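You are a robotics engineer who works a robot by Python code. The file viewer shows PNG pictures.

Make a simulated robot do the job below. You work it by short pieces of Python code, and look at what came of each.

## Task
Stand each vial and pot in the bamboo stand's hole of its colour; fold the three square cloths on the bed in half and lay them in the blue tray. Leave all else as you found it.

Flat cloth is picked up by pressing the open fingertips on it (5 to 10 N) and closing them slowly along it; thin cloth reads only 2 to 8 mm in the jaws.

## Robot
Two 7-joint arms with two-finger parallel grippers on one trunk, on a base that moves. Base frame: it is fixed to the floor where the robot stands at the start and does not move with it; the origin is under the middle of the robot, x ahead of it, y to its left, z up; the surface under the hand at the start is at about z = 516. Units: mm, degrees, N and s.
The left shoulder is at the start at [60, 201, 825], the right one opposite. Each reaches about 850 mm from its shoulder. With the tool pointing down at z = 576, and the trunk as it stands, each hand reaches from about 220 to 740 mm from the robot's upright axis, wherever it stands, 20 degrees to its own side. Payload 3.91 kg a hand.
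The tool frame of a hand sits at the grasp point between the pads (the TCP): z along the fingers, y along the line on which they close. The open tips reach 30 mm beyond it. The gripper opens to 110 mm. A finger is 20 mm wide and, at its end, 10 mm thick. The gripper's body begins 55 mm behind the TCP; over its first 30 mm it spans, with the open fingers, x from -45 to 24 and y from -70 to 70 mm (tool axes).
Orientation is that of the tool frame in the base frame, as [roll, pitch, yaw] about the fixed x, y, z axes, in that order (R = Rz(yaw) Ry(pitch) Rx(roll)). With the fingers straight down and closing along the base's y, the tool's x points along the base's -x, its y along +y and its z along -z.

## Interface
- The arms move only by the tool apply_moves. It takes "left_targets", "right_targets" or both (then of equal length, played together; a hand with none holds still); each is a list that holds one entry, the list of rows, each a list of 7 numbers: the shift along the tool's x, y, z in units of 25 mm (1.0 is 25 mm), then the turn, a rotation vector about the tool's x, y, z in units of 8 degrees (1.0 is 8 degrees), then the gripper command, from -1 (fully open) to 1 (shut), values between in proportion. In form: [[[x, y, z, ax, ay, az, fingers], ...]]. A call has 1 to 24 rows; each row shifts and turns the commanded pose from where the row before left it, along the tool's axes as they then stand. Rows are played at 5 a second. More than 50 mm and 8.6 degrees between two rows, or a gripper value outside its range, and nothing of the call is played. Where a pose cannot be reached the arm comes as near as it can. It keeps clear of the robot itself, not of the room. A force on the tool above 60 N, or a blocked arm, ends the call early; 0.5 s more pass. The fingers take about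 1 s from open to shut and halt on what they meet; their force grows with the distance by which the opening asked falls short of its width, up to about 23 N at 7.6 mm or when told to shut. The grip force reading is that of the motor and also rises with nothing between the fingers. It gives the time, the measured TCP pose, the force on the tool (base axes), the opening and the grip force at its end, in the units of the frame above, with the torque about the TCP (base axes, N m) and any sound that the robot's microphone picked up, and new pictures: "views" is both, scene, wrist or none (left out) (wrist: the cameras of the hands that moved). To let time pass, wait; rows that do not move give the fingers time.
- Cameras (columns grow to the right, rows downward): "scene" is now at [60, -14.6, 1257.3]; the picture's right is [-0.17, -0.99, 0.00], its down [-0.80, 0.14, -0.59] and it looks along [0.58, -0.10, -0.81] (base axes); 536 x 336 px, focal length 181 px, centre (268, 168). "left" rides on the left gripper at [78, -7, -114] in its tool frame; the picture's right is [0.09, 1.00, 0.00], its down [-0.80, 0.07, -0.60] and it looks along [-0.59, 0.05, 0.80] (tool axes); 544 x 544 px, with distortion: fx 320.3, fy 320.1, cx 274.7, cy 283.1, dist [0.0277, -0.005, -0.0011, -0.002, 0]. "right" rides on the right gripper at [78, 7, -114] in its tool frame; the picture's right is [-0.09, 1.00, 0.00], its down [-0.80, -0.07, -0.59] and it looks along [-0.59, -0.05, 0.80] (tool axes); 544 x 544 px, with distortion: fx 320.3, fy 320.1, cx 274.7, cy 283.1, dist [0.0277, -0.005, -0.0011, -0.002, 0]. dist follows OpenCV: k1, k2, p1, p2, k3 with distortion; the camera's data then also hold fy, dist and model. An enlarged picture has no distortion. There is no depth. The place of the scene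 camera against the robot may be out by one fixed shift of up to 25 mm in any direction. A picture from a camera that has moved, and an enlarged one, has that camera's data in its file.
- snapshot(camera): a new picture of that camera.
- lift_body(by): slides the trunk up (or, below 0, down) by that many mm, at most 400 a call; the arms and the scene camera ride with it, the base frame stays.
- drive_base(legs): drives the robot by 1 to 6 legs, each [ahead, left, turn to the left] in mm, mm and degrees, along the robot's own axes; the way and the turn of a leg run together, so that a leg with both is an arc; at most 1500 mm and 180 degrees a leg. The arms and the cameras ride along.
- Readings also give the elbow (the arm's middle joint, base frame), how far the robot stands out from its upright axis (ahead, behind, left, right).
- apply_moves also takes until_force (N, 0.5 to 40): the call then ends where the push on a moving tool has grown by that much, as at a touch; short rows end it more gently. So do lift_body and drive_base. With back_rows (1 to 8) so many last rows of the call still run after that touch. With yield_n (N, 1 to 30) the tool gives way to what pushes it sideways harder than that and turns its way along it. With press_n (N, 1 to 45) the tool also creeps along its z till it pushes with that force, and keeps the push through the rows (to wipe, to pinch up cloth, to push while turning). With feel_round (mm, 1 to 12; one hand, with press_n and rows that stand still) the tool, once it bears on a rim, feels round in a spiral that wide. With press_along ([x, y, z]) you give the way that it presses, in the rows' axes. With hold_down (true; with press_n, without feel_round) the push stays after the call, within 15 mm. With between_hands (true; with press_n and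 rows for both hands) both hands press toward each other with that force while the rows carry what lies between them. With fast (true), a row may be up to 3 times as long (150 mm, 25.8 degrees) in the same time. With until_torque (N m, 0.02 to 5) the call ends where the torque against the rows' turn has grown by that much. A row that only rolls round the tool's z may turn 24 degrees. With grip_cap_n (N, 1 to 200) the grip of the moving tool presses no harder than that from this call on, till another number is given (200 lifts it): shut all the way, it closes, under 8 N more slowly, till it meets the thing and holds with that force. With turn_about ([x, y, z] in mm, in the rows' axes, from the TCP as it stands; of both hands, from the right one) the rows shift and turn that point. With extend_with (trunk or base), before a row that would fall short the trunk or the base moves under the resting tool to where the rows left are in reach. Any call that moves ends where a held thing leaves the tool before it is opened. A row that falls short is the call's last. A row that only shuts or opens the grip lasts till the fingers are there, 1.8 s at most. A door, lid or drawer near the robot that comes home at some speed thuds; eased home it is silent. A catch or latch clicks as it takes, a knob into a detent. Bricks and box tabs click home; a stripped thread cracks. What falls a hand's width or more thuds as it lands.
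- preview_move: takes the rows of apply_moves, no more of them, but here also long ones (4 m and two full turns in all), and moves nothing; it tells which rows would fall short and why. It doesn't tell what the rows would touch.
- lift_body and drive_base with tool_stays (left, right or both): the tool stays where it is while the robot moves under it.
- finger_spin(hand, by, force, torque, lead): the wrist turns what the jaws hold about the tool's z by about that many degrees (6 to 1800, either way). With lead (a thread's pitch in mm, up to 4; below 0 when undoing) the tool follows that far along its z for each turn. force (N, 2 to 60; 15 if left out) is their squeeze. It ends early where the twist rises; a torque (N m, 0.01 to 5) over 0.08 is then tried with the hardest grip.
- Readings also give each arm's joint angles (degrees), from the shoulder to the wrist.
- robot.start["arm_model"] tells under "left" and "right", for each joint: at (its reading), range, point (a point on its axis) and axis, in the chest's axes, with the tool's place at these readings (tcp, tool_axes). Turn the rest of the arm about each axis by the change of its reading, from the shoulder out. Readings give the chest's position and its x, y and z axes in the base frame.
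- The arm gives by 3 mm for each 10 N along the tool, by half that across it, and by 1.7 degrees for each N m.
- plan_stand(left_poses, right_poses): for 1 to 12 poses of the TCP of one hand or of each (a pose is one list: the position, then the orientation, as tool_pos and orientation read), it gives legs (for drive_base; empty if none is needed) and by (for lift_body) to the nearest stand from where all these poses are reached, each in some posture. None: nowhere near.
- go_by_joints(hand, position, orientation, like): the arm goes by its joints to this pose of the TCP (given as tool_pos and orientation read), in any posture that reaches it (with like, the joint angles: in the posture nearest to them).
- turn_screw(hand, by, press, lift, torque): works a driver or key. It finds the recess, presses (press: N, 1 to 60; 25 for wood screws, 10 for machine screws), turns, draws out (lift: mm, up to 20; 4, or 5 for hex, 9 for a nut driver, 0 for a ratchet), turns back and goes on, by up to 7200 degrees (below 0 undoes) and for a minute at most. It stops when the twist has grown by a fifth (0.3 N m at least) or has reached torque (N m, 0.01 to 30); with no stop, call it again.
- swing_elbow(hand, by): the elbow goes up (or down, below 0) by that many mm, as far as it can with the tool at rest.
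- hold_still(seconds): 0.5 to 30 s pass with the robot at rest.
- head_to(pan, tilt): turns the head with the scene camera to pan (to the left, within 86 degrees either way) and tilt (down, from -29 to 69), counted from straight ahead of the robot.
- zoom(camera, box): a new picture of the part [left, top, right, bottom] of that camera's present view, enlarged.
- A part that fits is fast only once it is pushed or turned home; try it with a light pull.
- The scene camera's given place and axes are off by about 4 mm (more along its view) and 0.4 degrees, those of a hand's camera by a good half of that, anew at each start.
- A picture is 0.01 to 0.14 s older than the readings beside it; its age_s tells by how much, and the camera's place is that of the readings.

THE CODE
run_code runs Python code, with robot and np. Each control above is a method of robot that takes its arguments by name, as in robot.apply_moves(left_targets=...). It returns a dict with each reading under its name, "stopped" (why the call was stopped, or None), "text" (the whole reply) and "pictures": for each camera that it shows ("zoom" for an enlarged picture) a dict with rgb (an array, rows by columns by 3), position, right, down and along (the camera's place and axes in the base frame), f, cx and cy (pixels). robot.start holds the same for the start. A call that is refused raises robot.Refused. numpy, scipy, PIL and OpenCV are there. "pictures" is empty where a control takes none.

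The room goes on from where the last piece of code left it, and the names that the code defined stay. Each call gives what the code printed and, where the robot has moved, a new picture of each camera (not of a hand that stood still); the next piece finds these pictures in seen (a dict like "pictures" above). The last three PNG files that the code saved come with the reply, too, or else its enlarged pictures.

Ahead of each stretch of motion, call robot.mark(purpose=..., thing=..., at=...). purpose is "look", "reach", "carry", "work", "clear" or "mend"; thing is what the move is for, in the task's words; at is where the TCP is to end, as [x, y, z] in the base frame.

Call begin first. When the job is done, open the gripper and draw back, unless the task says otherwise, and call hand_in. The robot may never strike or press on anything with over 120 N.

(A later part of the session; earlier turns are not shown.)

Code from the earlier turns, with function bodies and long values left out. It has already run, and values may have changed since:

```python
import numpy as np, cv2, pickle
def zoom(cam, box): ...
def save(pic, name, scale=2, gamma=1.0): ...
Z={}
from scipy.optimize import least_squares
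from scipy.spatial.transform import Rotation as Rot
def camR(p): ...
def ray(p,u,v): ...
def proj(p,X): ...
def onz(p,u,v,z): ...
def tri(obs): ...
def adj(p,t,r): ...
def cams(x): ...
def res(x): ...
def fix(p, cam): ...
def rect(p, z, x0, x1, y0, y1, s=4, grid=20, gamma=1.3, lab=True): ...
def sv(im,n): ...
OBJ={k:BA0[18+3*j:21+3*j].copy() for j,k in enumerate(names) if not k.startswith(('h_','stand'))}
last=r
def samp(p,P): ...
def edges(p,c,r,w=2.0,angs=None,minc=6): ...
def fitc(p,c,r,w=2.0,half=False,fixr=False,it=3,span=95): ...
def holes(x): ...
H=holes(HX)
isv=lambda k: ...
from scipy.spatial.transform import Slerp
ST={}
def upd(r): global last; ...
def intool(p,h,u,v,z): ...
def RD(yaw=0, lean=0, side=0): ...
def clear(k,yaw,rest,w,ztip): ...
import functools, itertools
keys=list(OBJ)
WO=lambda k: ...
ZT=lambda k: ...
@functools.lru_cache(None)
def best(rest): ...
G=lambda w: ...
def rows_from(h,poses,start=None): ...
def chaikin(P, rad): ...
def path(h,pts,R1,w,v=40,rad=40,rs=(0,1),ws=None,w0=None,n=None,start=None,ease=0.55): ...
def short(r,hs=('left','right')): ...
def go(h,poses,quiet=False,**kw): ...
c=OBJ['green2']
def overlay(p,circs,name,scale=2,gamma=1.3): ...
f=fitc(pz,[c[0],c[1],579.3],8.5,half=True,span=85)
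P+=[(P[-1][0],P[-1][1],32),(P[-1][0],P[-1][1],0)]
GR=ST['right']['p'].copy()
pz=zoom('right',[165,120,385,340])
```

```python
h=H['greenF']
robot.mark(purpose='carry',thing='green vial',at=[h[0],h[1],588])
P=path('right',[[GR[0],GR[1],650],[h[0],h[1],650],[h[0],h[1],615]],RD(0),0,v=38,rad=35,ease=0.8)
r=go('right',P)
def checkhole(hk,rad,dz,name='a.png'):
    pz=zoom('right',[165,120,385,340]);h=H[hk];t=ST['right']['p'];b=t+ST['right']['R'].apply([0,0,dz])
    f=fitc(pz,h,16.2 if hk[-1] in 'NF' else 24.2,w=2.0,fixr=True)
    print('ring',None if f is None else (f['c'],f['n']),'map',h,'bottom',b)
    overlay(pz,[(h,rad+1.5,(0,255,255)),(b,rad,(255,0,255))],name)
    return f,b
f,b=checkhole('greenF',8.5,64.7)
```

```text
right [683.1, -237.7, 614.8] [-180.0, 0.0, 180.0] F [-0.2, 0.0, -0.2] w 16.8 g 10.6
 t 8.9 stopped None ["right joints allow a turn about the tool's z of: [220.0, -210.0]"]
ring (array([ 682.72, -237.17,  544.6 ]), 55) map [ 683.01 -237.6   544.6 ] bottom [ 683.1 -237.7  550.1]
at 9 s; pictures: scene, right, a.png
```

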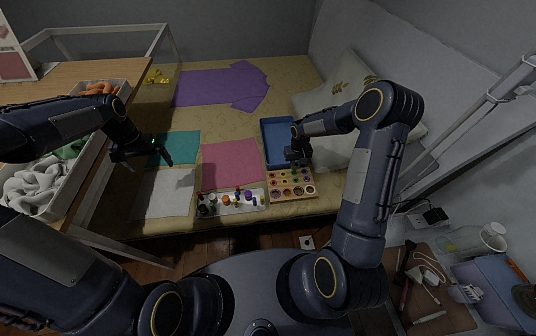

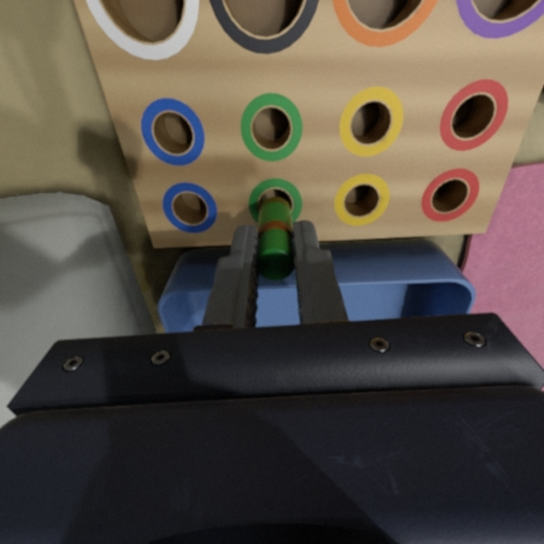

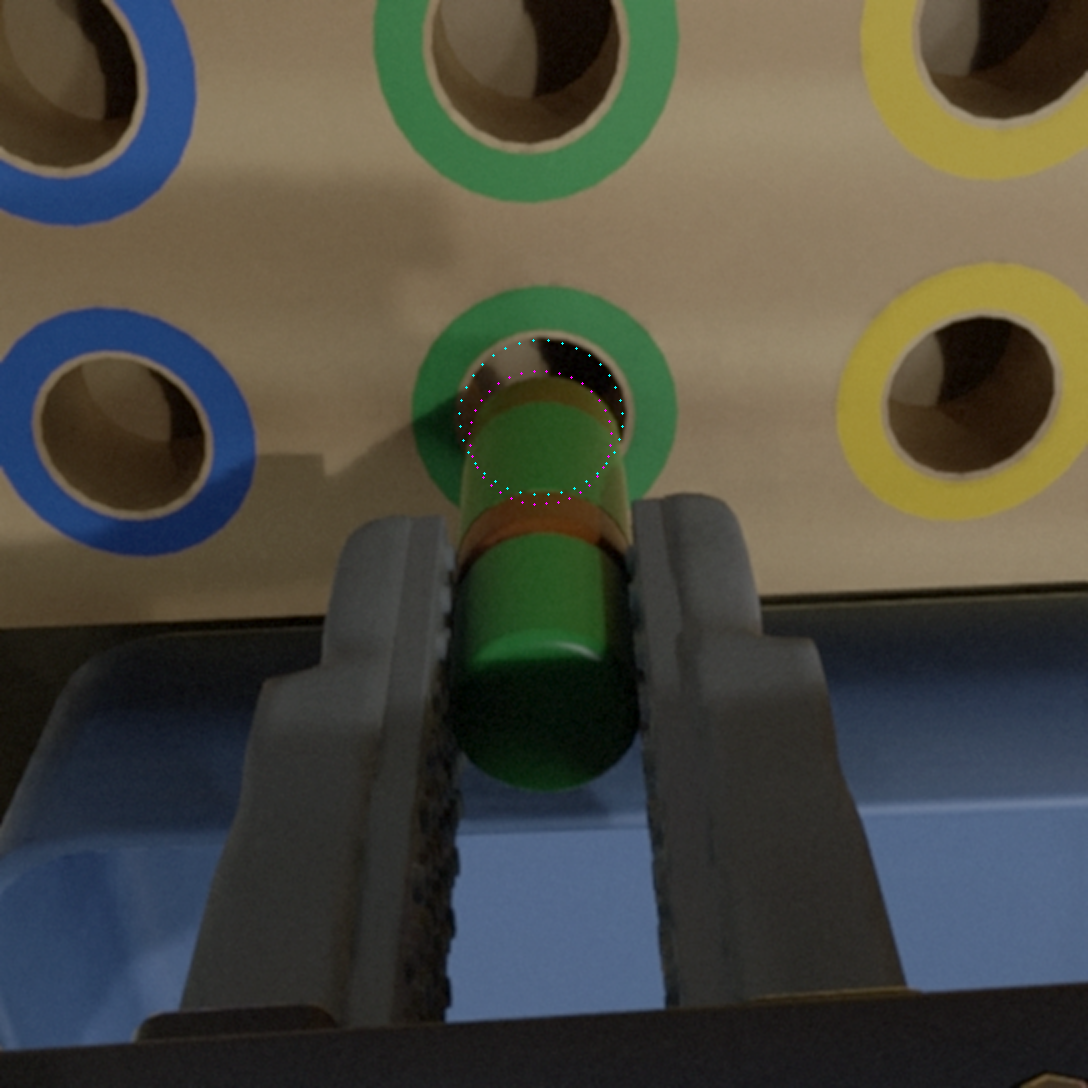

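```python
x,y=682.7,-237.4
P=[([x,y,z],RD(0),0) for z in(610,605,600,595,591,588,586,584.5,583)]
r=go('right',P,until_force=2.5)
```

```text
right [682.4, -236.9, 586.7] [179.9, 0.0, 180.0] F [-0.1, -0.3, -0.3] w 16.8 g 11.1
 t 11.3 stopped stopped in row 9 (right hand): the force on the tool changed by as much as was asked; the commanded pose now lies on the row's line, as far along as the tool got ["right joints allow a turn about the tool's z of: [220.0, -210.0]", "stopped in row 9 (right hand): the force on the tool changed by as much as was asked; the commanded pose now lies on the row's line, as far along as the tool got"]
at 11 s; pictures: scene, right
```

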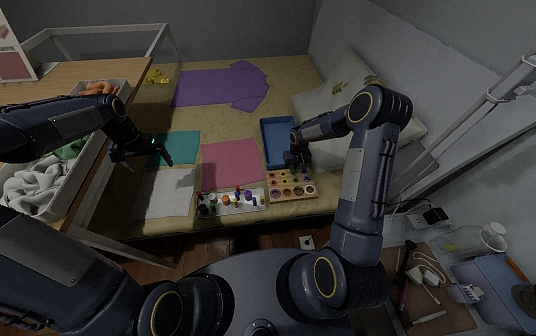

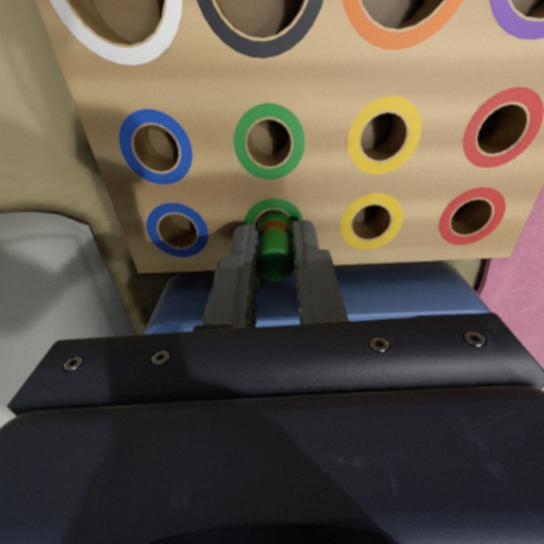

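```python
def flow(h,pts,R1,w,vmax=42,v0=14,v1=6,k0=0.6,k1=0.45,rad=35,rs=None,start=None):
    # speed rises from the start and falls toward the end; the turn runs between arc lengths rs (from start, before end)
    p0,R0=(ST[h]['p'],ST[h]['R']) if start is None else start
    C=chaikin([p0]+list(pts),rad);s=np.r_[0,np.cumsum(np.linalg.norm(np.diff(C,axis=0),axis=1))];Lg=s[-1]
    ang=(R0.inv()*R1).magnitude()*180/np.pi;a,b=(0,0) if rs is None else rs
    if Lg-a-b<10: a=b=0
    ss=np.linspace(0,Lg,400);v=np.minimum(vmax,np.minimum(v0*0.7+k0*ss,v1*0.7+k1*(Lg-ss)))
    if ang>1: v=np.where((ss>a-5)&(ss<Lg-b+5),np.minimum(v,7.8*(Lg-a-b)/ang),v)
    T=np.r_[0,np.cumsum(np.diff(ss)/(0.5*(v[1:]+v[:-1])))];N=int(np.ceil(T[-1]))
    u=np.interp(np.arange(1,N+1)/N*T[-1],T,ss);sl=Slerp([0,1],Rot.concatenate([R0,R1]))
    return [(np.array([np.interp(x,s,C[:,k]) for k in range(3)]),sl(np.clip((x-a)/(Lg-a-b),0,1)),w) for x in u]
placed={'green2':'greenF'}
NAME=lambda k:k.rstrip('12')+(' vial' if isv(k) else ' pot')
def release(k,zup=622):
    p=ST['right']['p'];R=ST['right']['R'];w=30 if isv(k) else 43
    robot.mark(purpose='clear',thing=NAME(k),at=[p[0],p[1],zup])
    P=[(p,R,w)]+flow('right',[[p[0],p[1],zup]],R,w,v0=12,v1=16)
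    return go('right',P,quiet=True)
def pick(k,yaw):
    c=OBJ[k];p=ST['right']['p'];z=ZT(k)+30
    robot.mark(purpose='reach',thing=NAME(k),at=[c[0],c[1],z])
    P=flow('right',[[p[0]+0.1*(c[0]-p[0]),p[1]+0.1*(c[1]-p[1]),645],[c[0]-0.3,c[1],650],[c[0]-0.3,c[1],z]],RD(yaw),WO(k),v0=20,v1=5,rad=24,rs=(0,50))
    P+=[P[-1],(P[-1][0],P[-1][1],0)]
    r=go('right',P,grip_cap_n=12)
    off=ST['right']['R'].inv().apply(np.r_[c[:2]-[0.3,0],0]-np.r_[ST['right']['p'][:2],0]);off[1:]=0
    HELD.update(k=k,off=off,dz=ST['right']['p'][2]-519.6)
    assert r['stopped'] is None and abs(r['right_width']-(17 if isv(k) else 33))<2.5
    return r
HELD={}
def carry(hk,yaw=0,zb=596):
    k=HELD['k'];h=H[hk]+[-0.25,0.25,0]-RD(yaw).apply(HELD['off']);p=ST['right']['p'];dz=HELD['dz'];zc=zb+dz
    robot.mark(purpose='carry',thing=NAME(k),at=[h[0],h[1],523+dz])
    P=flow('right',[[p[0],p[1],zc+4],[h[0],h[1],zc+4],[h[0],h[1],550+dz]],RD(yaw),0,v0=12,v1=6,rad=24,rs=(55,25))
    r=go('right',P);HELD.update(hk=hk,aim=h,yaw=yaw)
    assert r['stopped'] is None and r['right_width']>12
    return r
def insert(dx=0,dy=0):
    h=HELD['aim'];dz=HELD['dz']
    P=[([h[0]+dx,h[1]+dy,z+dz],RD(HELD['yaw']),0) for z in(545,540,535,530.5,527,524.5,523,521.8)]
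    r=go('right',P,until_force=2.5);zb=ST['right']['p'][2]-dz
    print('bottom at',round(zb,1));assert zb<525.5
    placed[HELD['k']]=HELD['hk'];return r
release('green2')
pick('yellow2',-60)
carry('yellowF')
f,b=checkhole('yellowF',8.5,HELD['dz'])
```

```text
right [565.7, -66.8, 585.0] [179.8, 0.0, 119.9] F [-0.4, 0.5, 1.6] w 17.2 g 10.9
 t 17.2 stopped None ["right joints allow a turn about the tool's z of: [140.0, -310.0]"]
right [684.8, -185.2, 615.2] [-180.0, 0.3, -179.9] F [-0.1, -0.1, -0.3] w 17.2 g 11.1
 t 20.4 stopped None ["right joints allow a turn about the tool's z of: [210.0, -220.0]"]
ring (array([ 684.23, -185.46,  544.6 ]), 59) map [ 685.04 -185.59  544.6 ] bottom [ 685.14 -185.2   549.8 ]
at 20 s; pictures: scene, right, a.png
```

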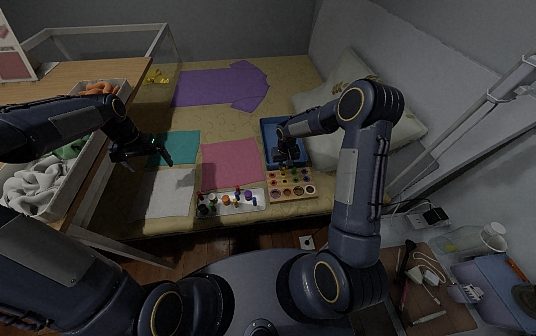

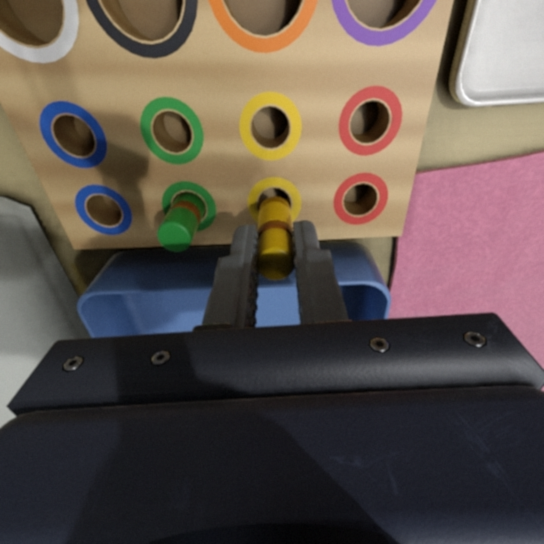

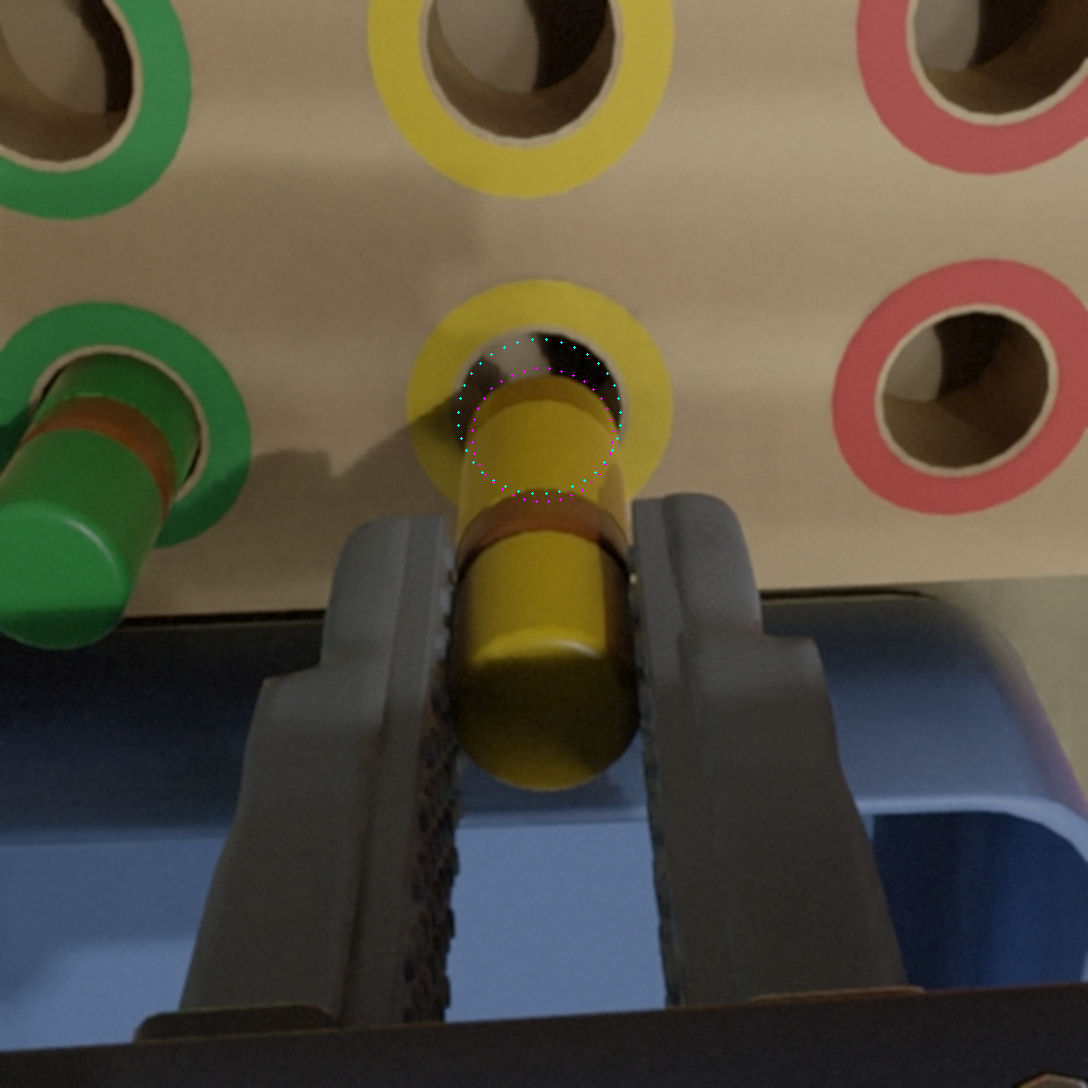

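```python
insert(-0.6,0)
release('yellow2')
pick('blue2',10)
carry('blueF')
f,b=checkhole('blueF',8.5,HELD['dz'])
```

```text
right [684.9, -185.8, 587.2] [179.9, -0.3, -179.9] F [0.0, 0.1, -0.2] w 17.2 g 10.7
 t 22.3 stopped None ["right joints allow a turn about the tool's z of: [210.0, -220.0]"]
bottom at 521.8
right [564.4, -34.1, 584.8] [-179.8, -0.1, -170.1] F [0.7, -0.5, 1.7] w 17.2 g 8.9
 t 27.6 stopped None ["right joints allow a turn about the tool's z of: [210.0, -240.0]"]
right [680.9, -289.6, 614.3] [-179.9, 0.2, 180.0] F [-0.2, 0.0, -0.3] w 17.2 g 11.0
 t 30.9 stopped None ["right joints allow a turn about the tool's z of: [220.0, -200.0]"]
ring (array([ 680.07, -289.05,  544.6 ]), 58) map [ 680.97 -289.61  544.6 ] bottom [ 681.13 -289.71  549.1 ]
at 31 s; pictures: scene, right, a.png
```

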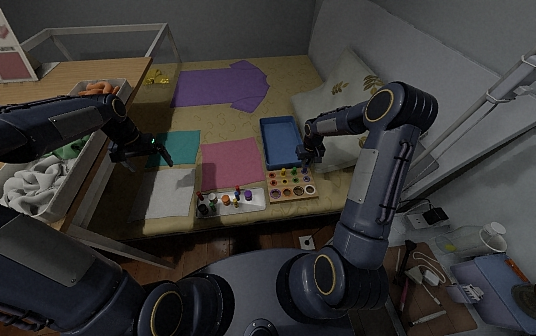

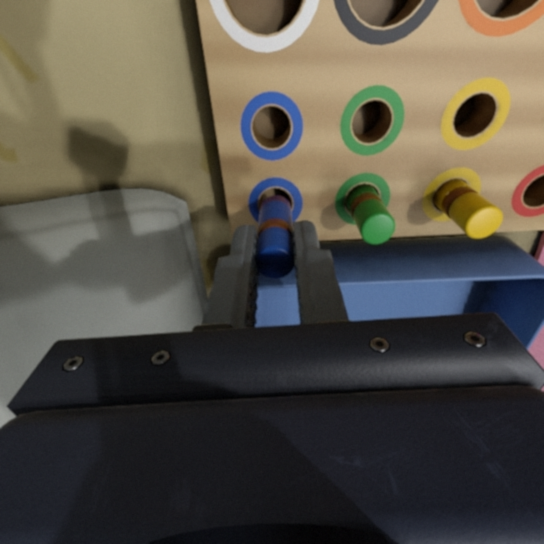

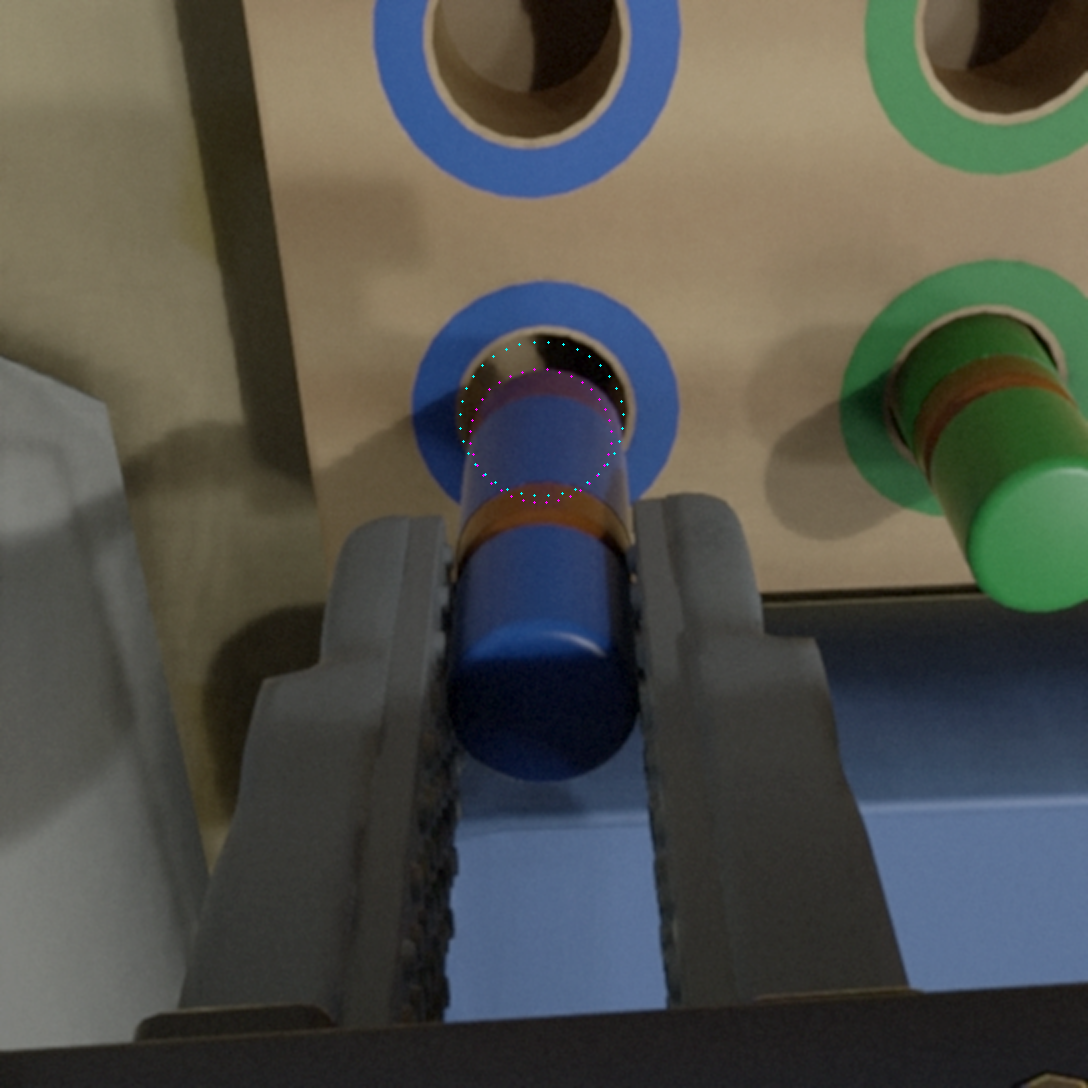

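```python
def auto_insert(f,b):
    d=np.zeros(2)
    if f is not None and f['n']>=25: d=(f['c']-b)[:2]
    assert np.abs(d).max()<3
    t=ST['right']['p'][:2]+d-HELD['aim'][:2]
    print('corr',d); return insert(*t)
auto_insert(f,b)
release('blue2')
pick('purple',45)
carry('purple',yaw=0)
f,b=checkhole('purple',16.5,HELD['dz'])
```

```text
corr [-1.05  0.66]
right [679.8, -289.0, 587.5] [179.7, 0.1, 180.0] F [1.4, 0.2, 0.6] w 17.2 g 11.3
 t 32.8 stopped None ["right joints allow a turn about the tool's z of: [220.0, -200.0]"]
bottom at 522.3
right [601.3, -10.7, 578.5] [180.0, -0.4, -135.1] F [-0.1, 0.0, 0.1] w 33.1 g 11.2
 t 39.0 stopped None ["right joints allow a turn about the tool's z of: [240.0, -200.0]"]
right [589.3, -129.0, 608.4] [179.7, 0.0, -179.8] F [0.2, -0.1, -0.3] w 33.1 g 11.1
 t 41.9 stopped None ["right joints allow a turn about the tool's z of: [210.0, -240.0]"]
ring (array([ 588.79, -129.74,  544.6 ]), 46) map [ 589.05 -129.75  544.6 ] bottom [ 589.3  -128.69  549.5 ]
at 42 s; pictures: scene, right, a.png
```

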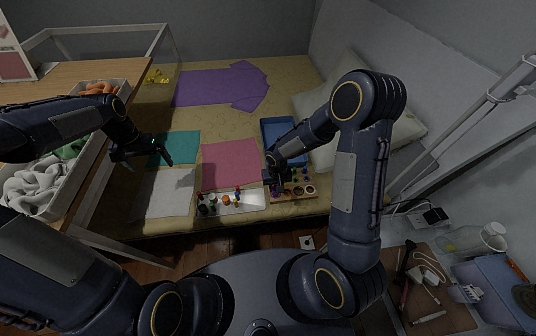

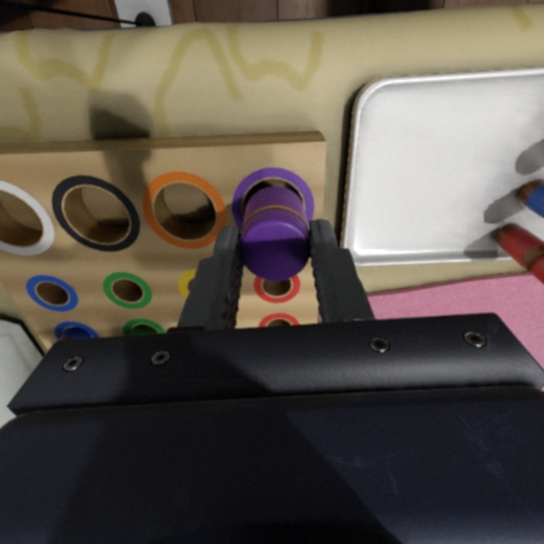

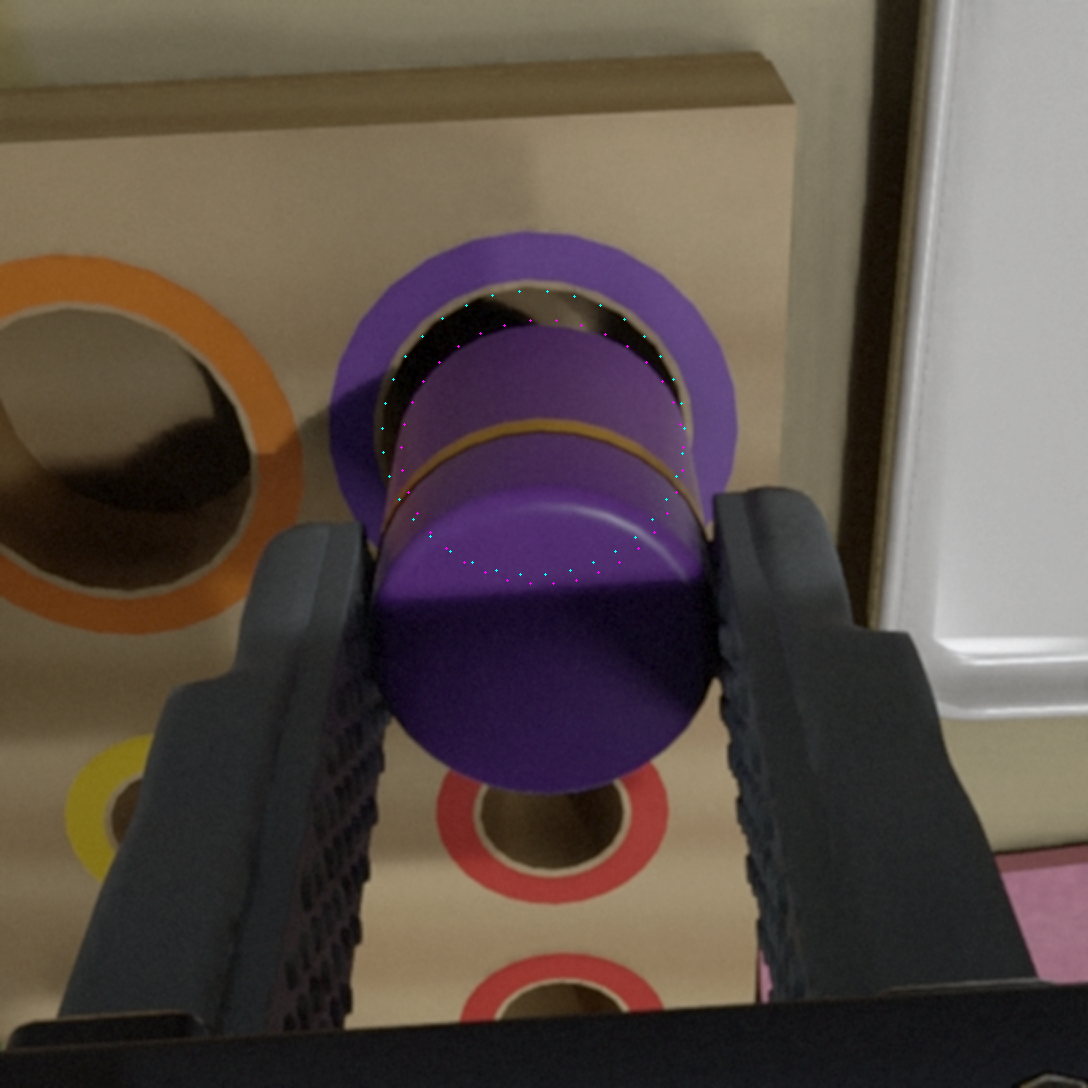

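```python
def auto_insert(f,b):
    t=np.zeros(2)
    if f is not None and f['n']>=25: t=(f['c']-RD(HELD['yaw']).apply(HELD['off'])-HELD['aim'])[:2]+[-0.15,0]
    assert np.abs(t).max()<3
    print('corr',t); return insert(*t)
auto_insert(f,b)
release('purple',zup=618)
pick('red2',0)
carry('redF')
f,b=checkhole('redF',8.5,HELD['dz'])
```

```text
corr [-0.16 -0.24]
right [589.4, -129.7, 580.8] [-179.8, -0.1, 179.7] F [0.0, -0.1, -0.3] w 33.1 g 11.1
 t 43.8 stopped None ["right joints allow a turn about the tool's z of: [210.0, -240.0]"]
bottom at 521.9
right [633.0, 32.7, 586.0] [179.8, 0.0, -179.8] F [0.1, 0.4, 1.6] w 17.2 g 10.4
 t 49.0 stopped None ["right joints allow a turn about the tool's z of: [180.0, -240.0]"]
right [687.2, -133.8, 616.5] [-179.7, 0.2, -179.8] F [0.0, -0.2, -0.2] w 17.2 g 10.3
 t 51.6 stopped None ["right joints allow a turn about the tool's z of: [200.0, -220.0]"]
ring (array([ 686.78, -133.4 ,  544.6 ]), 59) map [ 687.08 -133.58  544.6 ] bottom [ 687.43 -134.15  550.1 ]
at 52 s; pictures: scene, right, a.png
```

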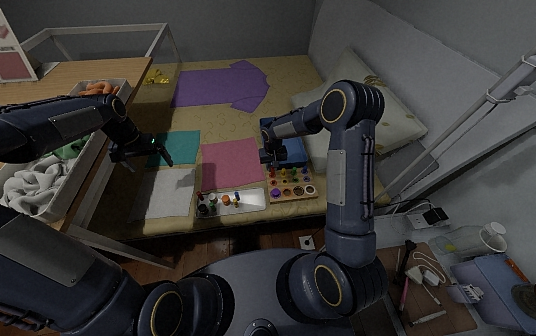

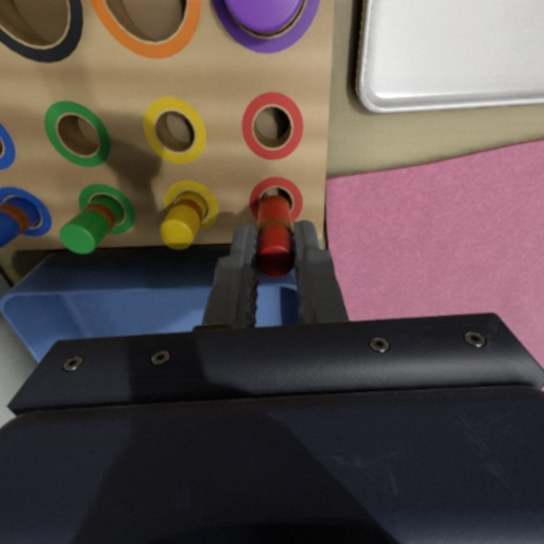

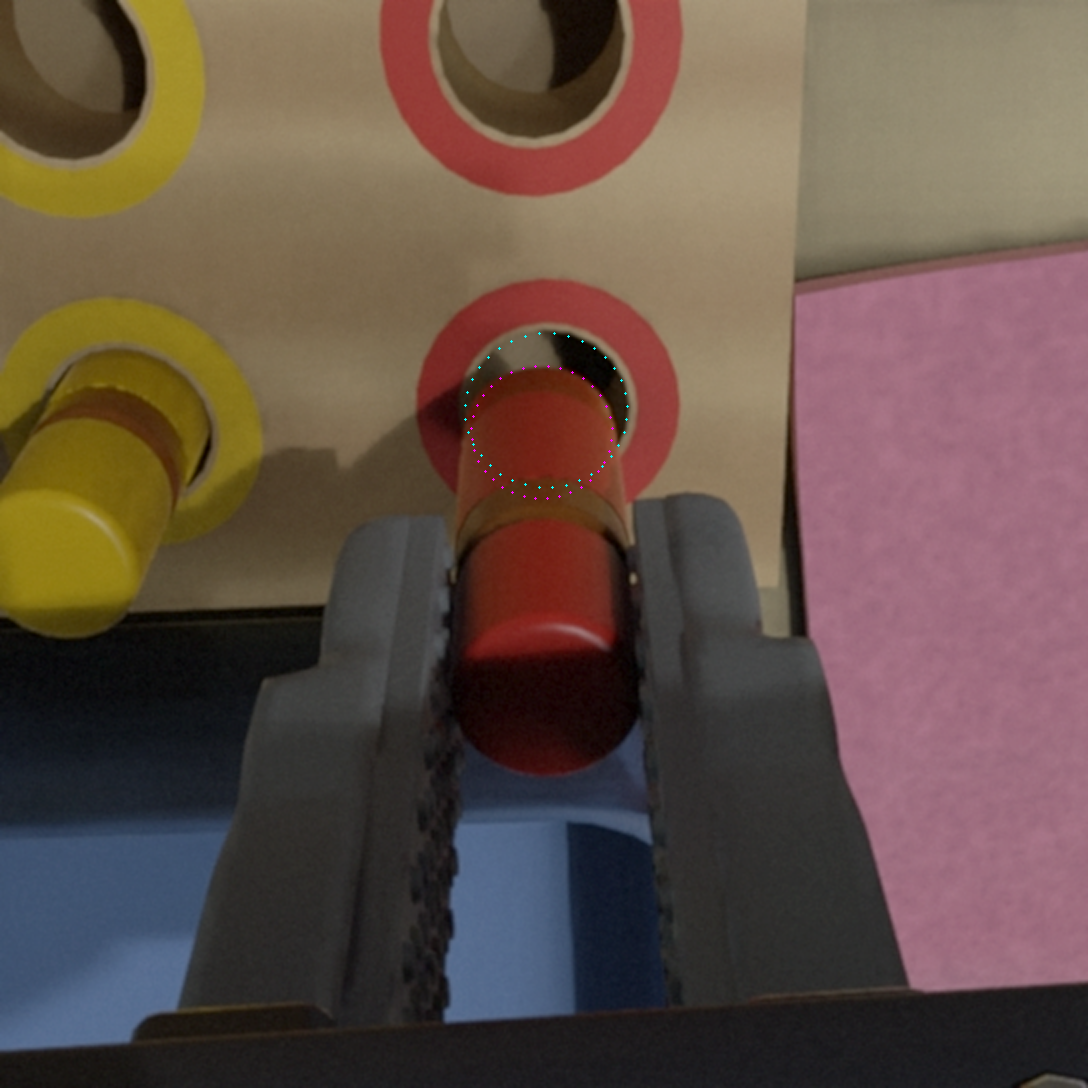

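```python
auto_insert(f,b)
release('red2')
pick('orange',60)
carry('orange',yaw=45)
f,b=checkhole('orange',16.5,HELD['dz'])
```

```text
corr [-0.19 -0.06]
right [686.8, -133.8, 588.1] [179.8, 0.2, 179.7] F [0.0, -0.3, 0.4] w 17.2 g 10.4
 t 53.6 stopped None ["right joints allow a turn about the tool's z of: [200.0, -220.0]"]
bottom at 521.7
right [594.9, 86.8, 578.7] [179.5, 0.1, -120.1] F [0.0, -0.3, -0.1] w 32.8 g 11.2
 t 59.4 stopped None ["right joints allow a turn about the tool's z of: [230.0, -190.0]"]
right [587.2, -182.3, 609.6] [-180.0, 0.0, -134.7] F [0.0, -0.2, -0.3] w 32.8 g 11.5
 t 62.6 stopped None ["right joints allow a turn about the tool's z of: [270.0, -180.0]"]
ring (array([ 585.56, -180.52,  544.6 ]), 52) map [ 587.02 -181.76  544.6 ] bottom [ 587.2 -182.3  550.5]
at 63 s; pictures: scene, right, a.png
```

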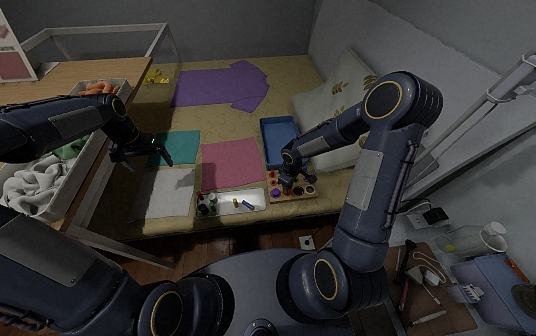

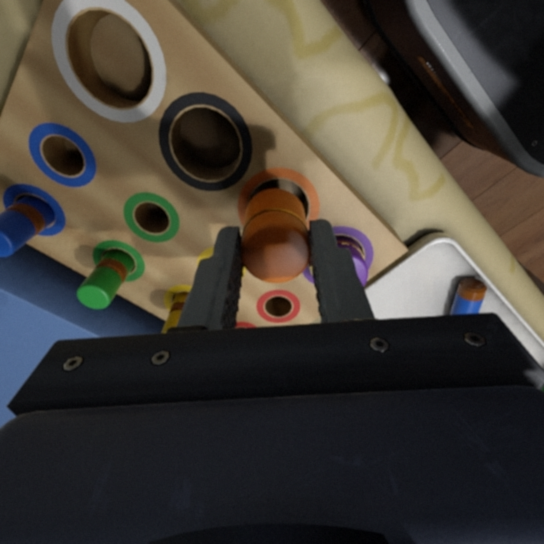

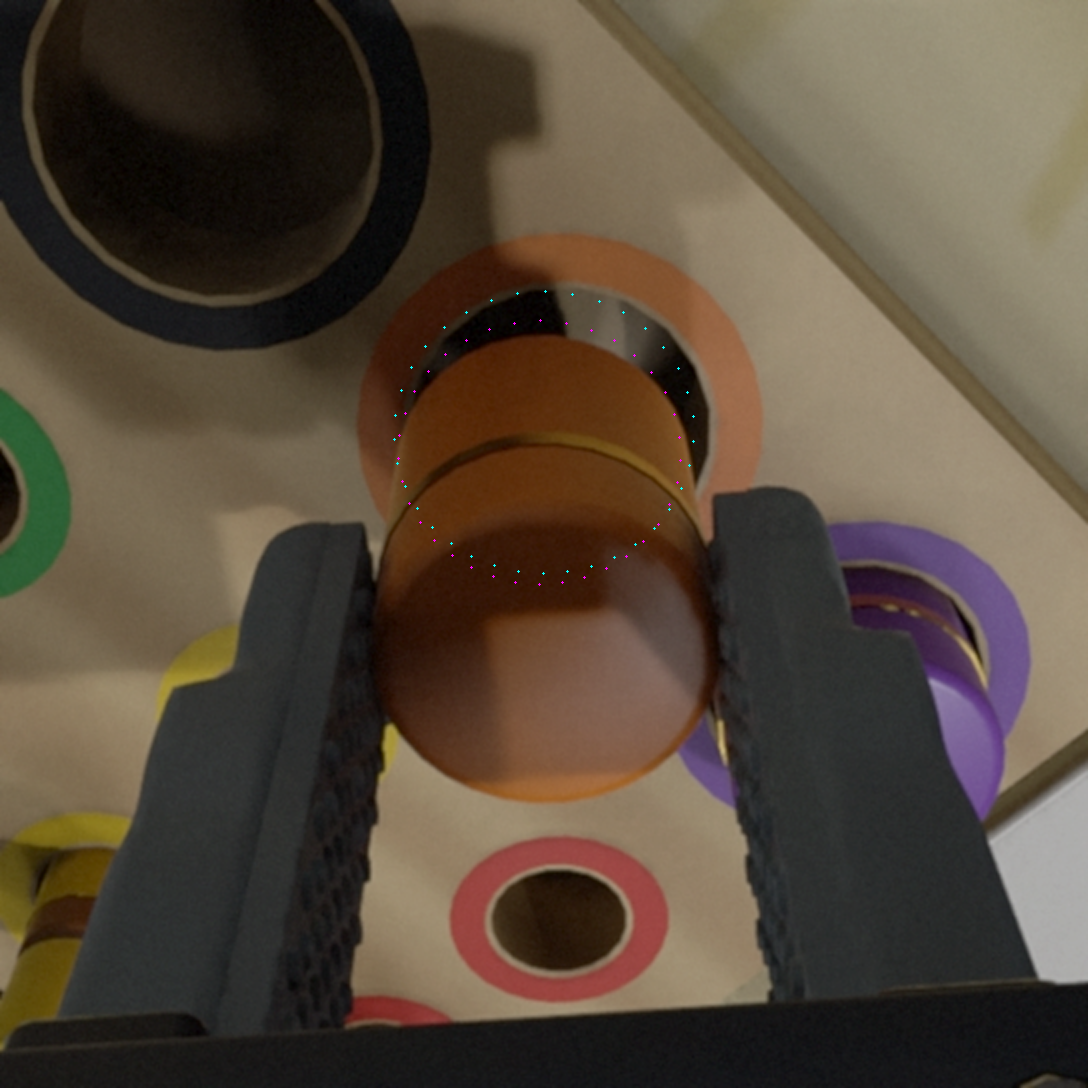

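```python
Z['t2']=zoom('scene',[190,176,270,226])
save(Z['t2'],'a.png',2,1.3)
sv(rect(fix(Z['t2'],'scene'),528.3,500,680,-100,230,s=4),'b.png')
Z['base']=zoom('right',[324,0,544,220])
save(Z['base'],'c.png',2,1.8)
print(last['text'])
```

```text
time_s: 62.6
left_tool_pos: [650.6, 292.1, 785.7]
left_orientation: [180.0, -0.1, -180.0]
left_ft_force: [0.1, 0.3, 0.0]
left_torque: [-0.04, 0.02, -0.01]
left_width: 110.0
left_grasp_force: 0.0
left_joint angles: [-0.9, 23.4, -6.4, 89.9, -19.1, 66.3, 2.7]
left_elbow: [363.9, 306.0, 1117.0]
right_tool_pos: [587.2, -182.3, 609.6]
right_orientation: [-180.0, 0.0, -134.7]
right_ft_force: [0.0, -0.2, -0.3]
right_torque: [0.03, -0.01, 0.0]
right_width: 32.8
right_grasp_force: 11.5
right_joint angles: [2.2, 39.3, 5.7, 113.6, -43.1, 35.9, -5.9]
right_elbow: [444.0, -299.0, 1068.0]
right joints allow a turn about the tool's z of: [270.0, -180.0]
trunk travel left (down, up): [-270.0, 320.0]
robot x, y, heading: [168.9, -0.6, 0.2]
stands out: [530.0, 290.0, 370.0, 370.0]
chest position: [171.3, 0.1, 824.9]
chest axes: [[1.0, 0.0, -0.002], [0.0, 1.0, -0.0002], [0.002, 0.0002, 1.0]]
head pan, tilt: [-9.7, 54.0]
at 63 s; pictures: a.png, b.png, c.png
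```

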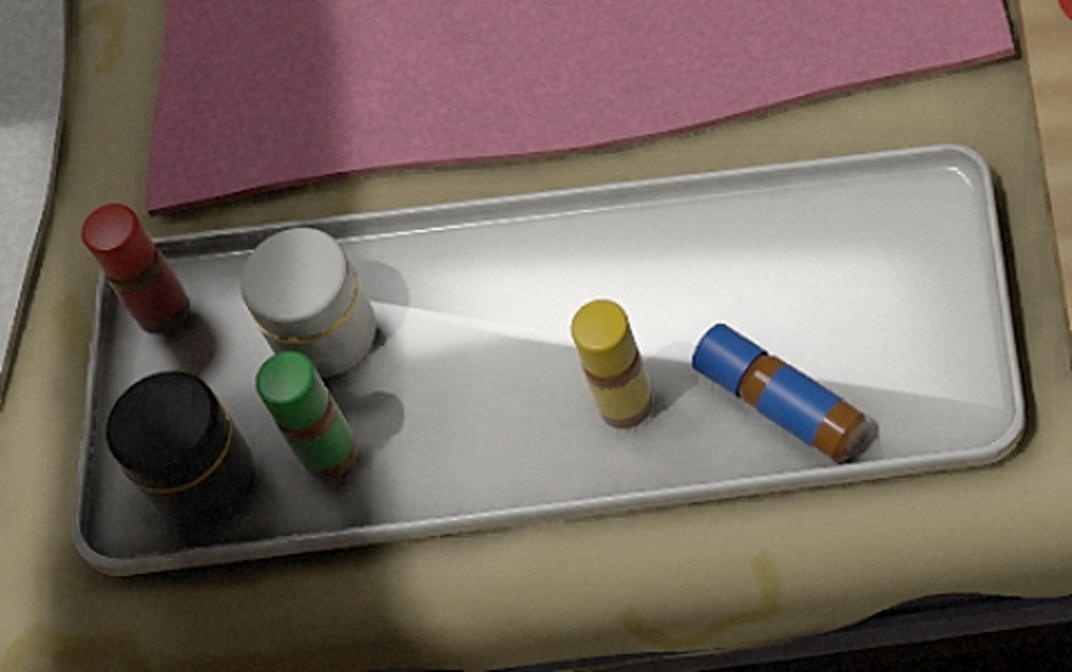

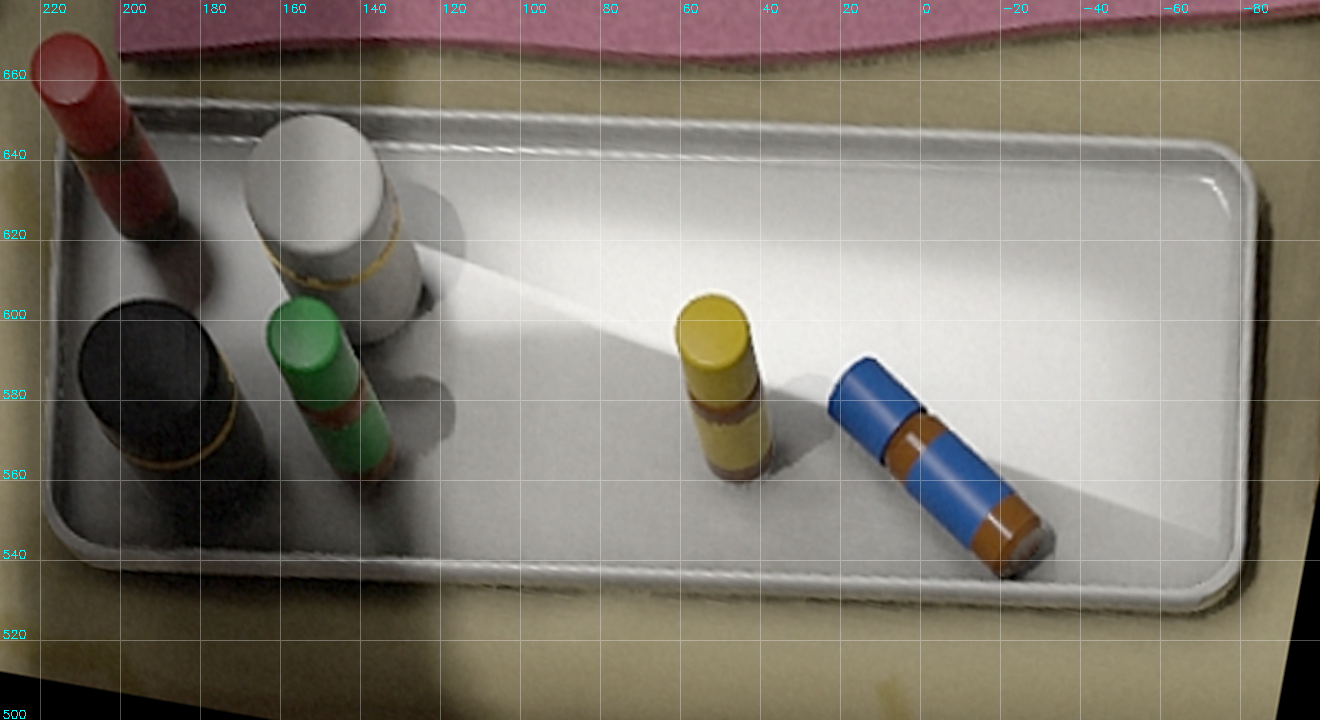

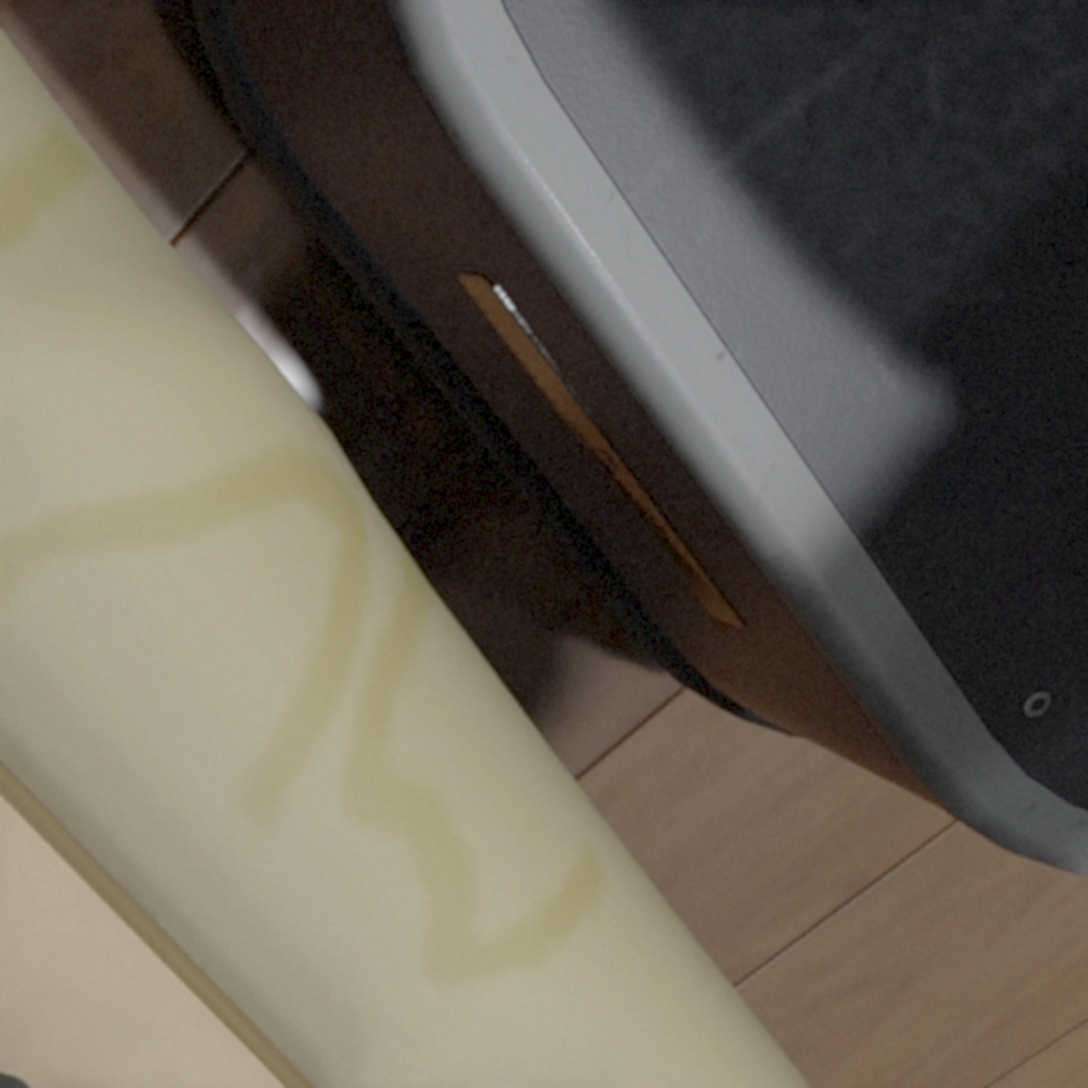

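```python
def fitfoot(p,b,rad):
    c=np.array(b,float);d=np.array(p['position'])[:2]-c[:2];a=np.arctan2(d[1],d[0]);angs=a+np.radians(np.linspace(-62,62,50))
    for k in range(3):
        E,UV=edges(p,c,rad,2.2 if k==0 else 1.2,angs,minc=4)
        if len(E)<12: return None
        s=least_squares(lambda x:np.hypot(E[:,0]-x[0],E[:,1]-x[1])-rad,c[:2],loss='cauchy',f_scale=0.2);c[:2]=s.x
    e=np.hypot(E[:,0]-c[0],E[:,1]-c[1])-rad
    return dict(c=c,n=int((abs(e)<0.3).sum()))
def checkhole(hk,name='a.png'):
    rad=8.5 if hk[-1] in 'NF' else 16.5
    pz=zoom('right',[165,120,385,340]);h=H[hk];t=ST['right']['p'];b=t+ST['right']['R'].apply(np.array([0,0,HELD['dz']-0.8])+HELD['off'])
    f=fitc(pz,h,16.2 if hk[-1] in 'NF' else 24.2,w=2.4,fixr=True);ft=fitfoot(pz,b,rad)
    print('ring',None if f is None else (f['c'],f['n']),'map',h,'foot pred',b,'fit',ft)
    overlay(pz,[(f['c'],rad+1.5,(0,255,255)),(b if ft is None else ft['c'],rad,(255,0,255))],name)
    HELD.update(ring=f['c'],foot=b if ft is None or ft['n']<25 else ft['c'])
    print('miss',(HELD['ring']-HELD['foot'])[:2])
def insert():
    d=(HELD['ring']-HELD['foot'])[:2];assert np.abs(d).max()<4
    t=ST['right']['p'][:2]+d;dz=HELD['dz'];R=ST['right']['R']
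    P=[([t[0],t[1],z+dz],R,0) for z in((548,) if np.linalg.norm(d)>1.2 else ())+(545,540,535,530.5,527,524.5,523,521.8)]
    r=go('right',P,until_force=2.5);zb=ST['right']['p'][2]-dz
    print('bottom at',round(zb,1));assert zb<525.5
    placed[HELD['k']]=HELD['hk'];return r
checkhole('orange')
pb=Z['base']
for z in (0,50,100,200,250,300,350):
    print(z,'skirt',onz(pb,450/2,420/2,z),onz(pb,660/2,670/2,z),'top',onz(pb,540/2,260/2,z),onz(pb,800/2,600/2,z), 'corner',onz(pb,1050/2,865/2,z), onz(pb,405/2,20/2,z))
```

```text
ring (array([ 585.55, -180.52,  544.6 ]), 53) map [ 587.02 -181.76  544.6 ] foot pred [ 587.3 -182.2  551.3] fit {'c': array([ 588.03, -181.3 ,  551.3 ]), 'n': 41}
miss [-2.48  0.78]
0 skirt [404.85  16.07   0.  ] [401.5  159.76   0.  ] top [353.19  -1.38   0.  ] [349.62 179.38   0.  ] corner [332.38 368.22   0.  ] [344.51 -95.34   0.  ]
50 skirt [413.29  -1.13  50.  ] [410.18 132.64  50.  ] top [365.2  -17.37  50.  ] [361.88 150.91  50.  ] corner [345.83 326.71  50.  ] [ 357.12 -104.84   50.  ]
100 skirt [421.74 -18.32 100.  ] [418.86 105.52 100.  ] top [377.22 -33.36 100.  ] [374.14 122.44 100.  ] corner [359.28 285.2  100.  ] [ 369.73 -114.35  100.  ]
200 skirt [438.64 -52.71 200.  ] [436.21  51.29 200.  ] top [401.25 -65.34 200.  ] [398.66  65.5  200.  ] corner [386.18 202.18 200.  ] [ 394.96 -133.36  200.  ]
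250 skirt [447.08 -69.91 250.  ] [444.89  24.17 250.  ] top [413.26 -81.34 250.  ] [410.92  37.02 250.  ] corner [399.63 160.67 250.  ] [ 407.57 -142.86  250.  ]
300 skirt [455.53 -87.11 300.  ] [453.57  -2.94 300.  ] top [425.27 -97.33 300.  ] [423.18   8.55 300.  ] corner [413.08 119.16 300.  ] [ 420.19 -152.36  300.  ]
350 skirt [ 463.98 -104.3   350.  ] [462.25 -30.06 350.  ] top [ 437.29 -113.32  350.  ] [435.44 -19.92 350.  ] corner [426.53  77.65 350.  ] [ 432.8  -161.87  350.  ]
at 63 s; pictures: a.png
```

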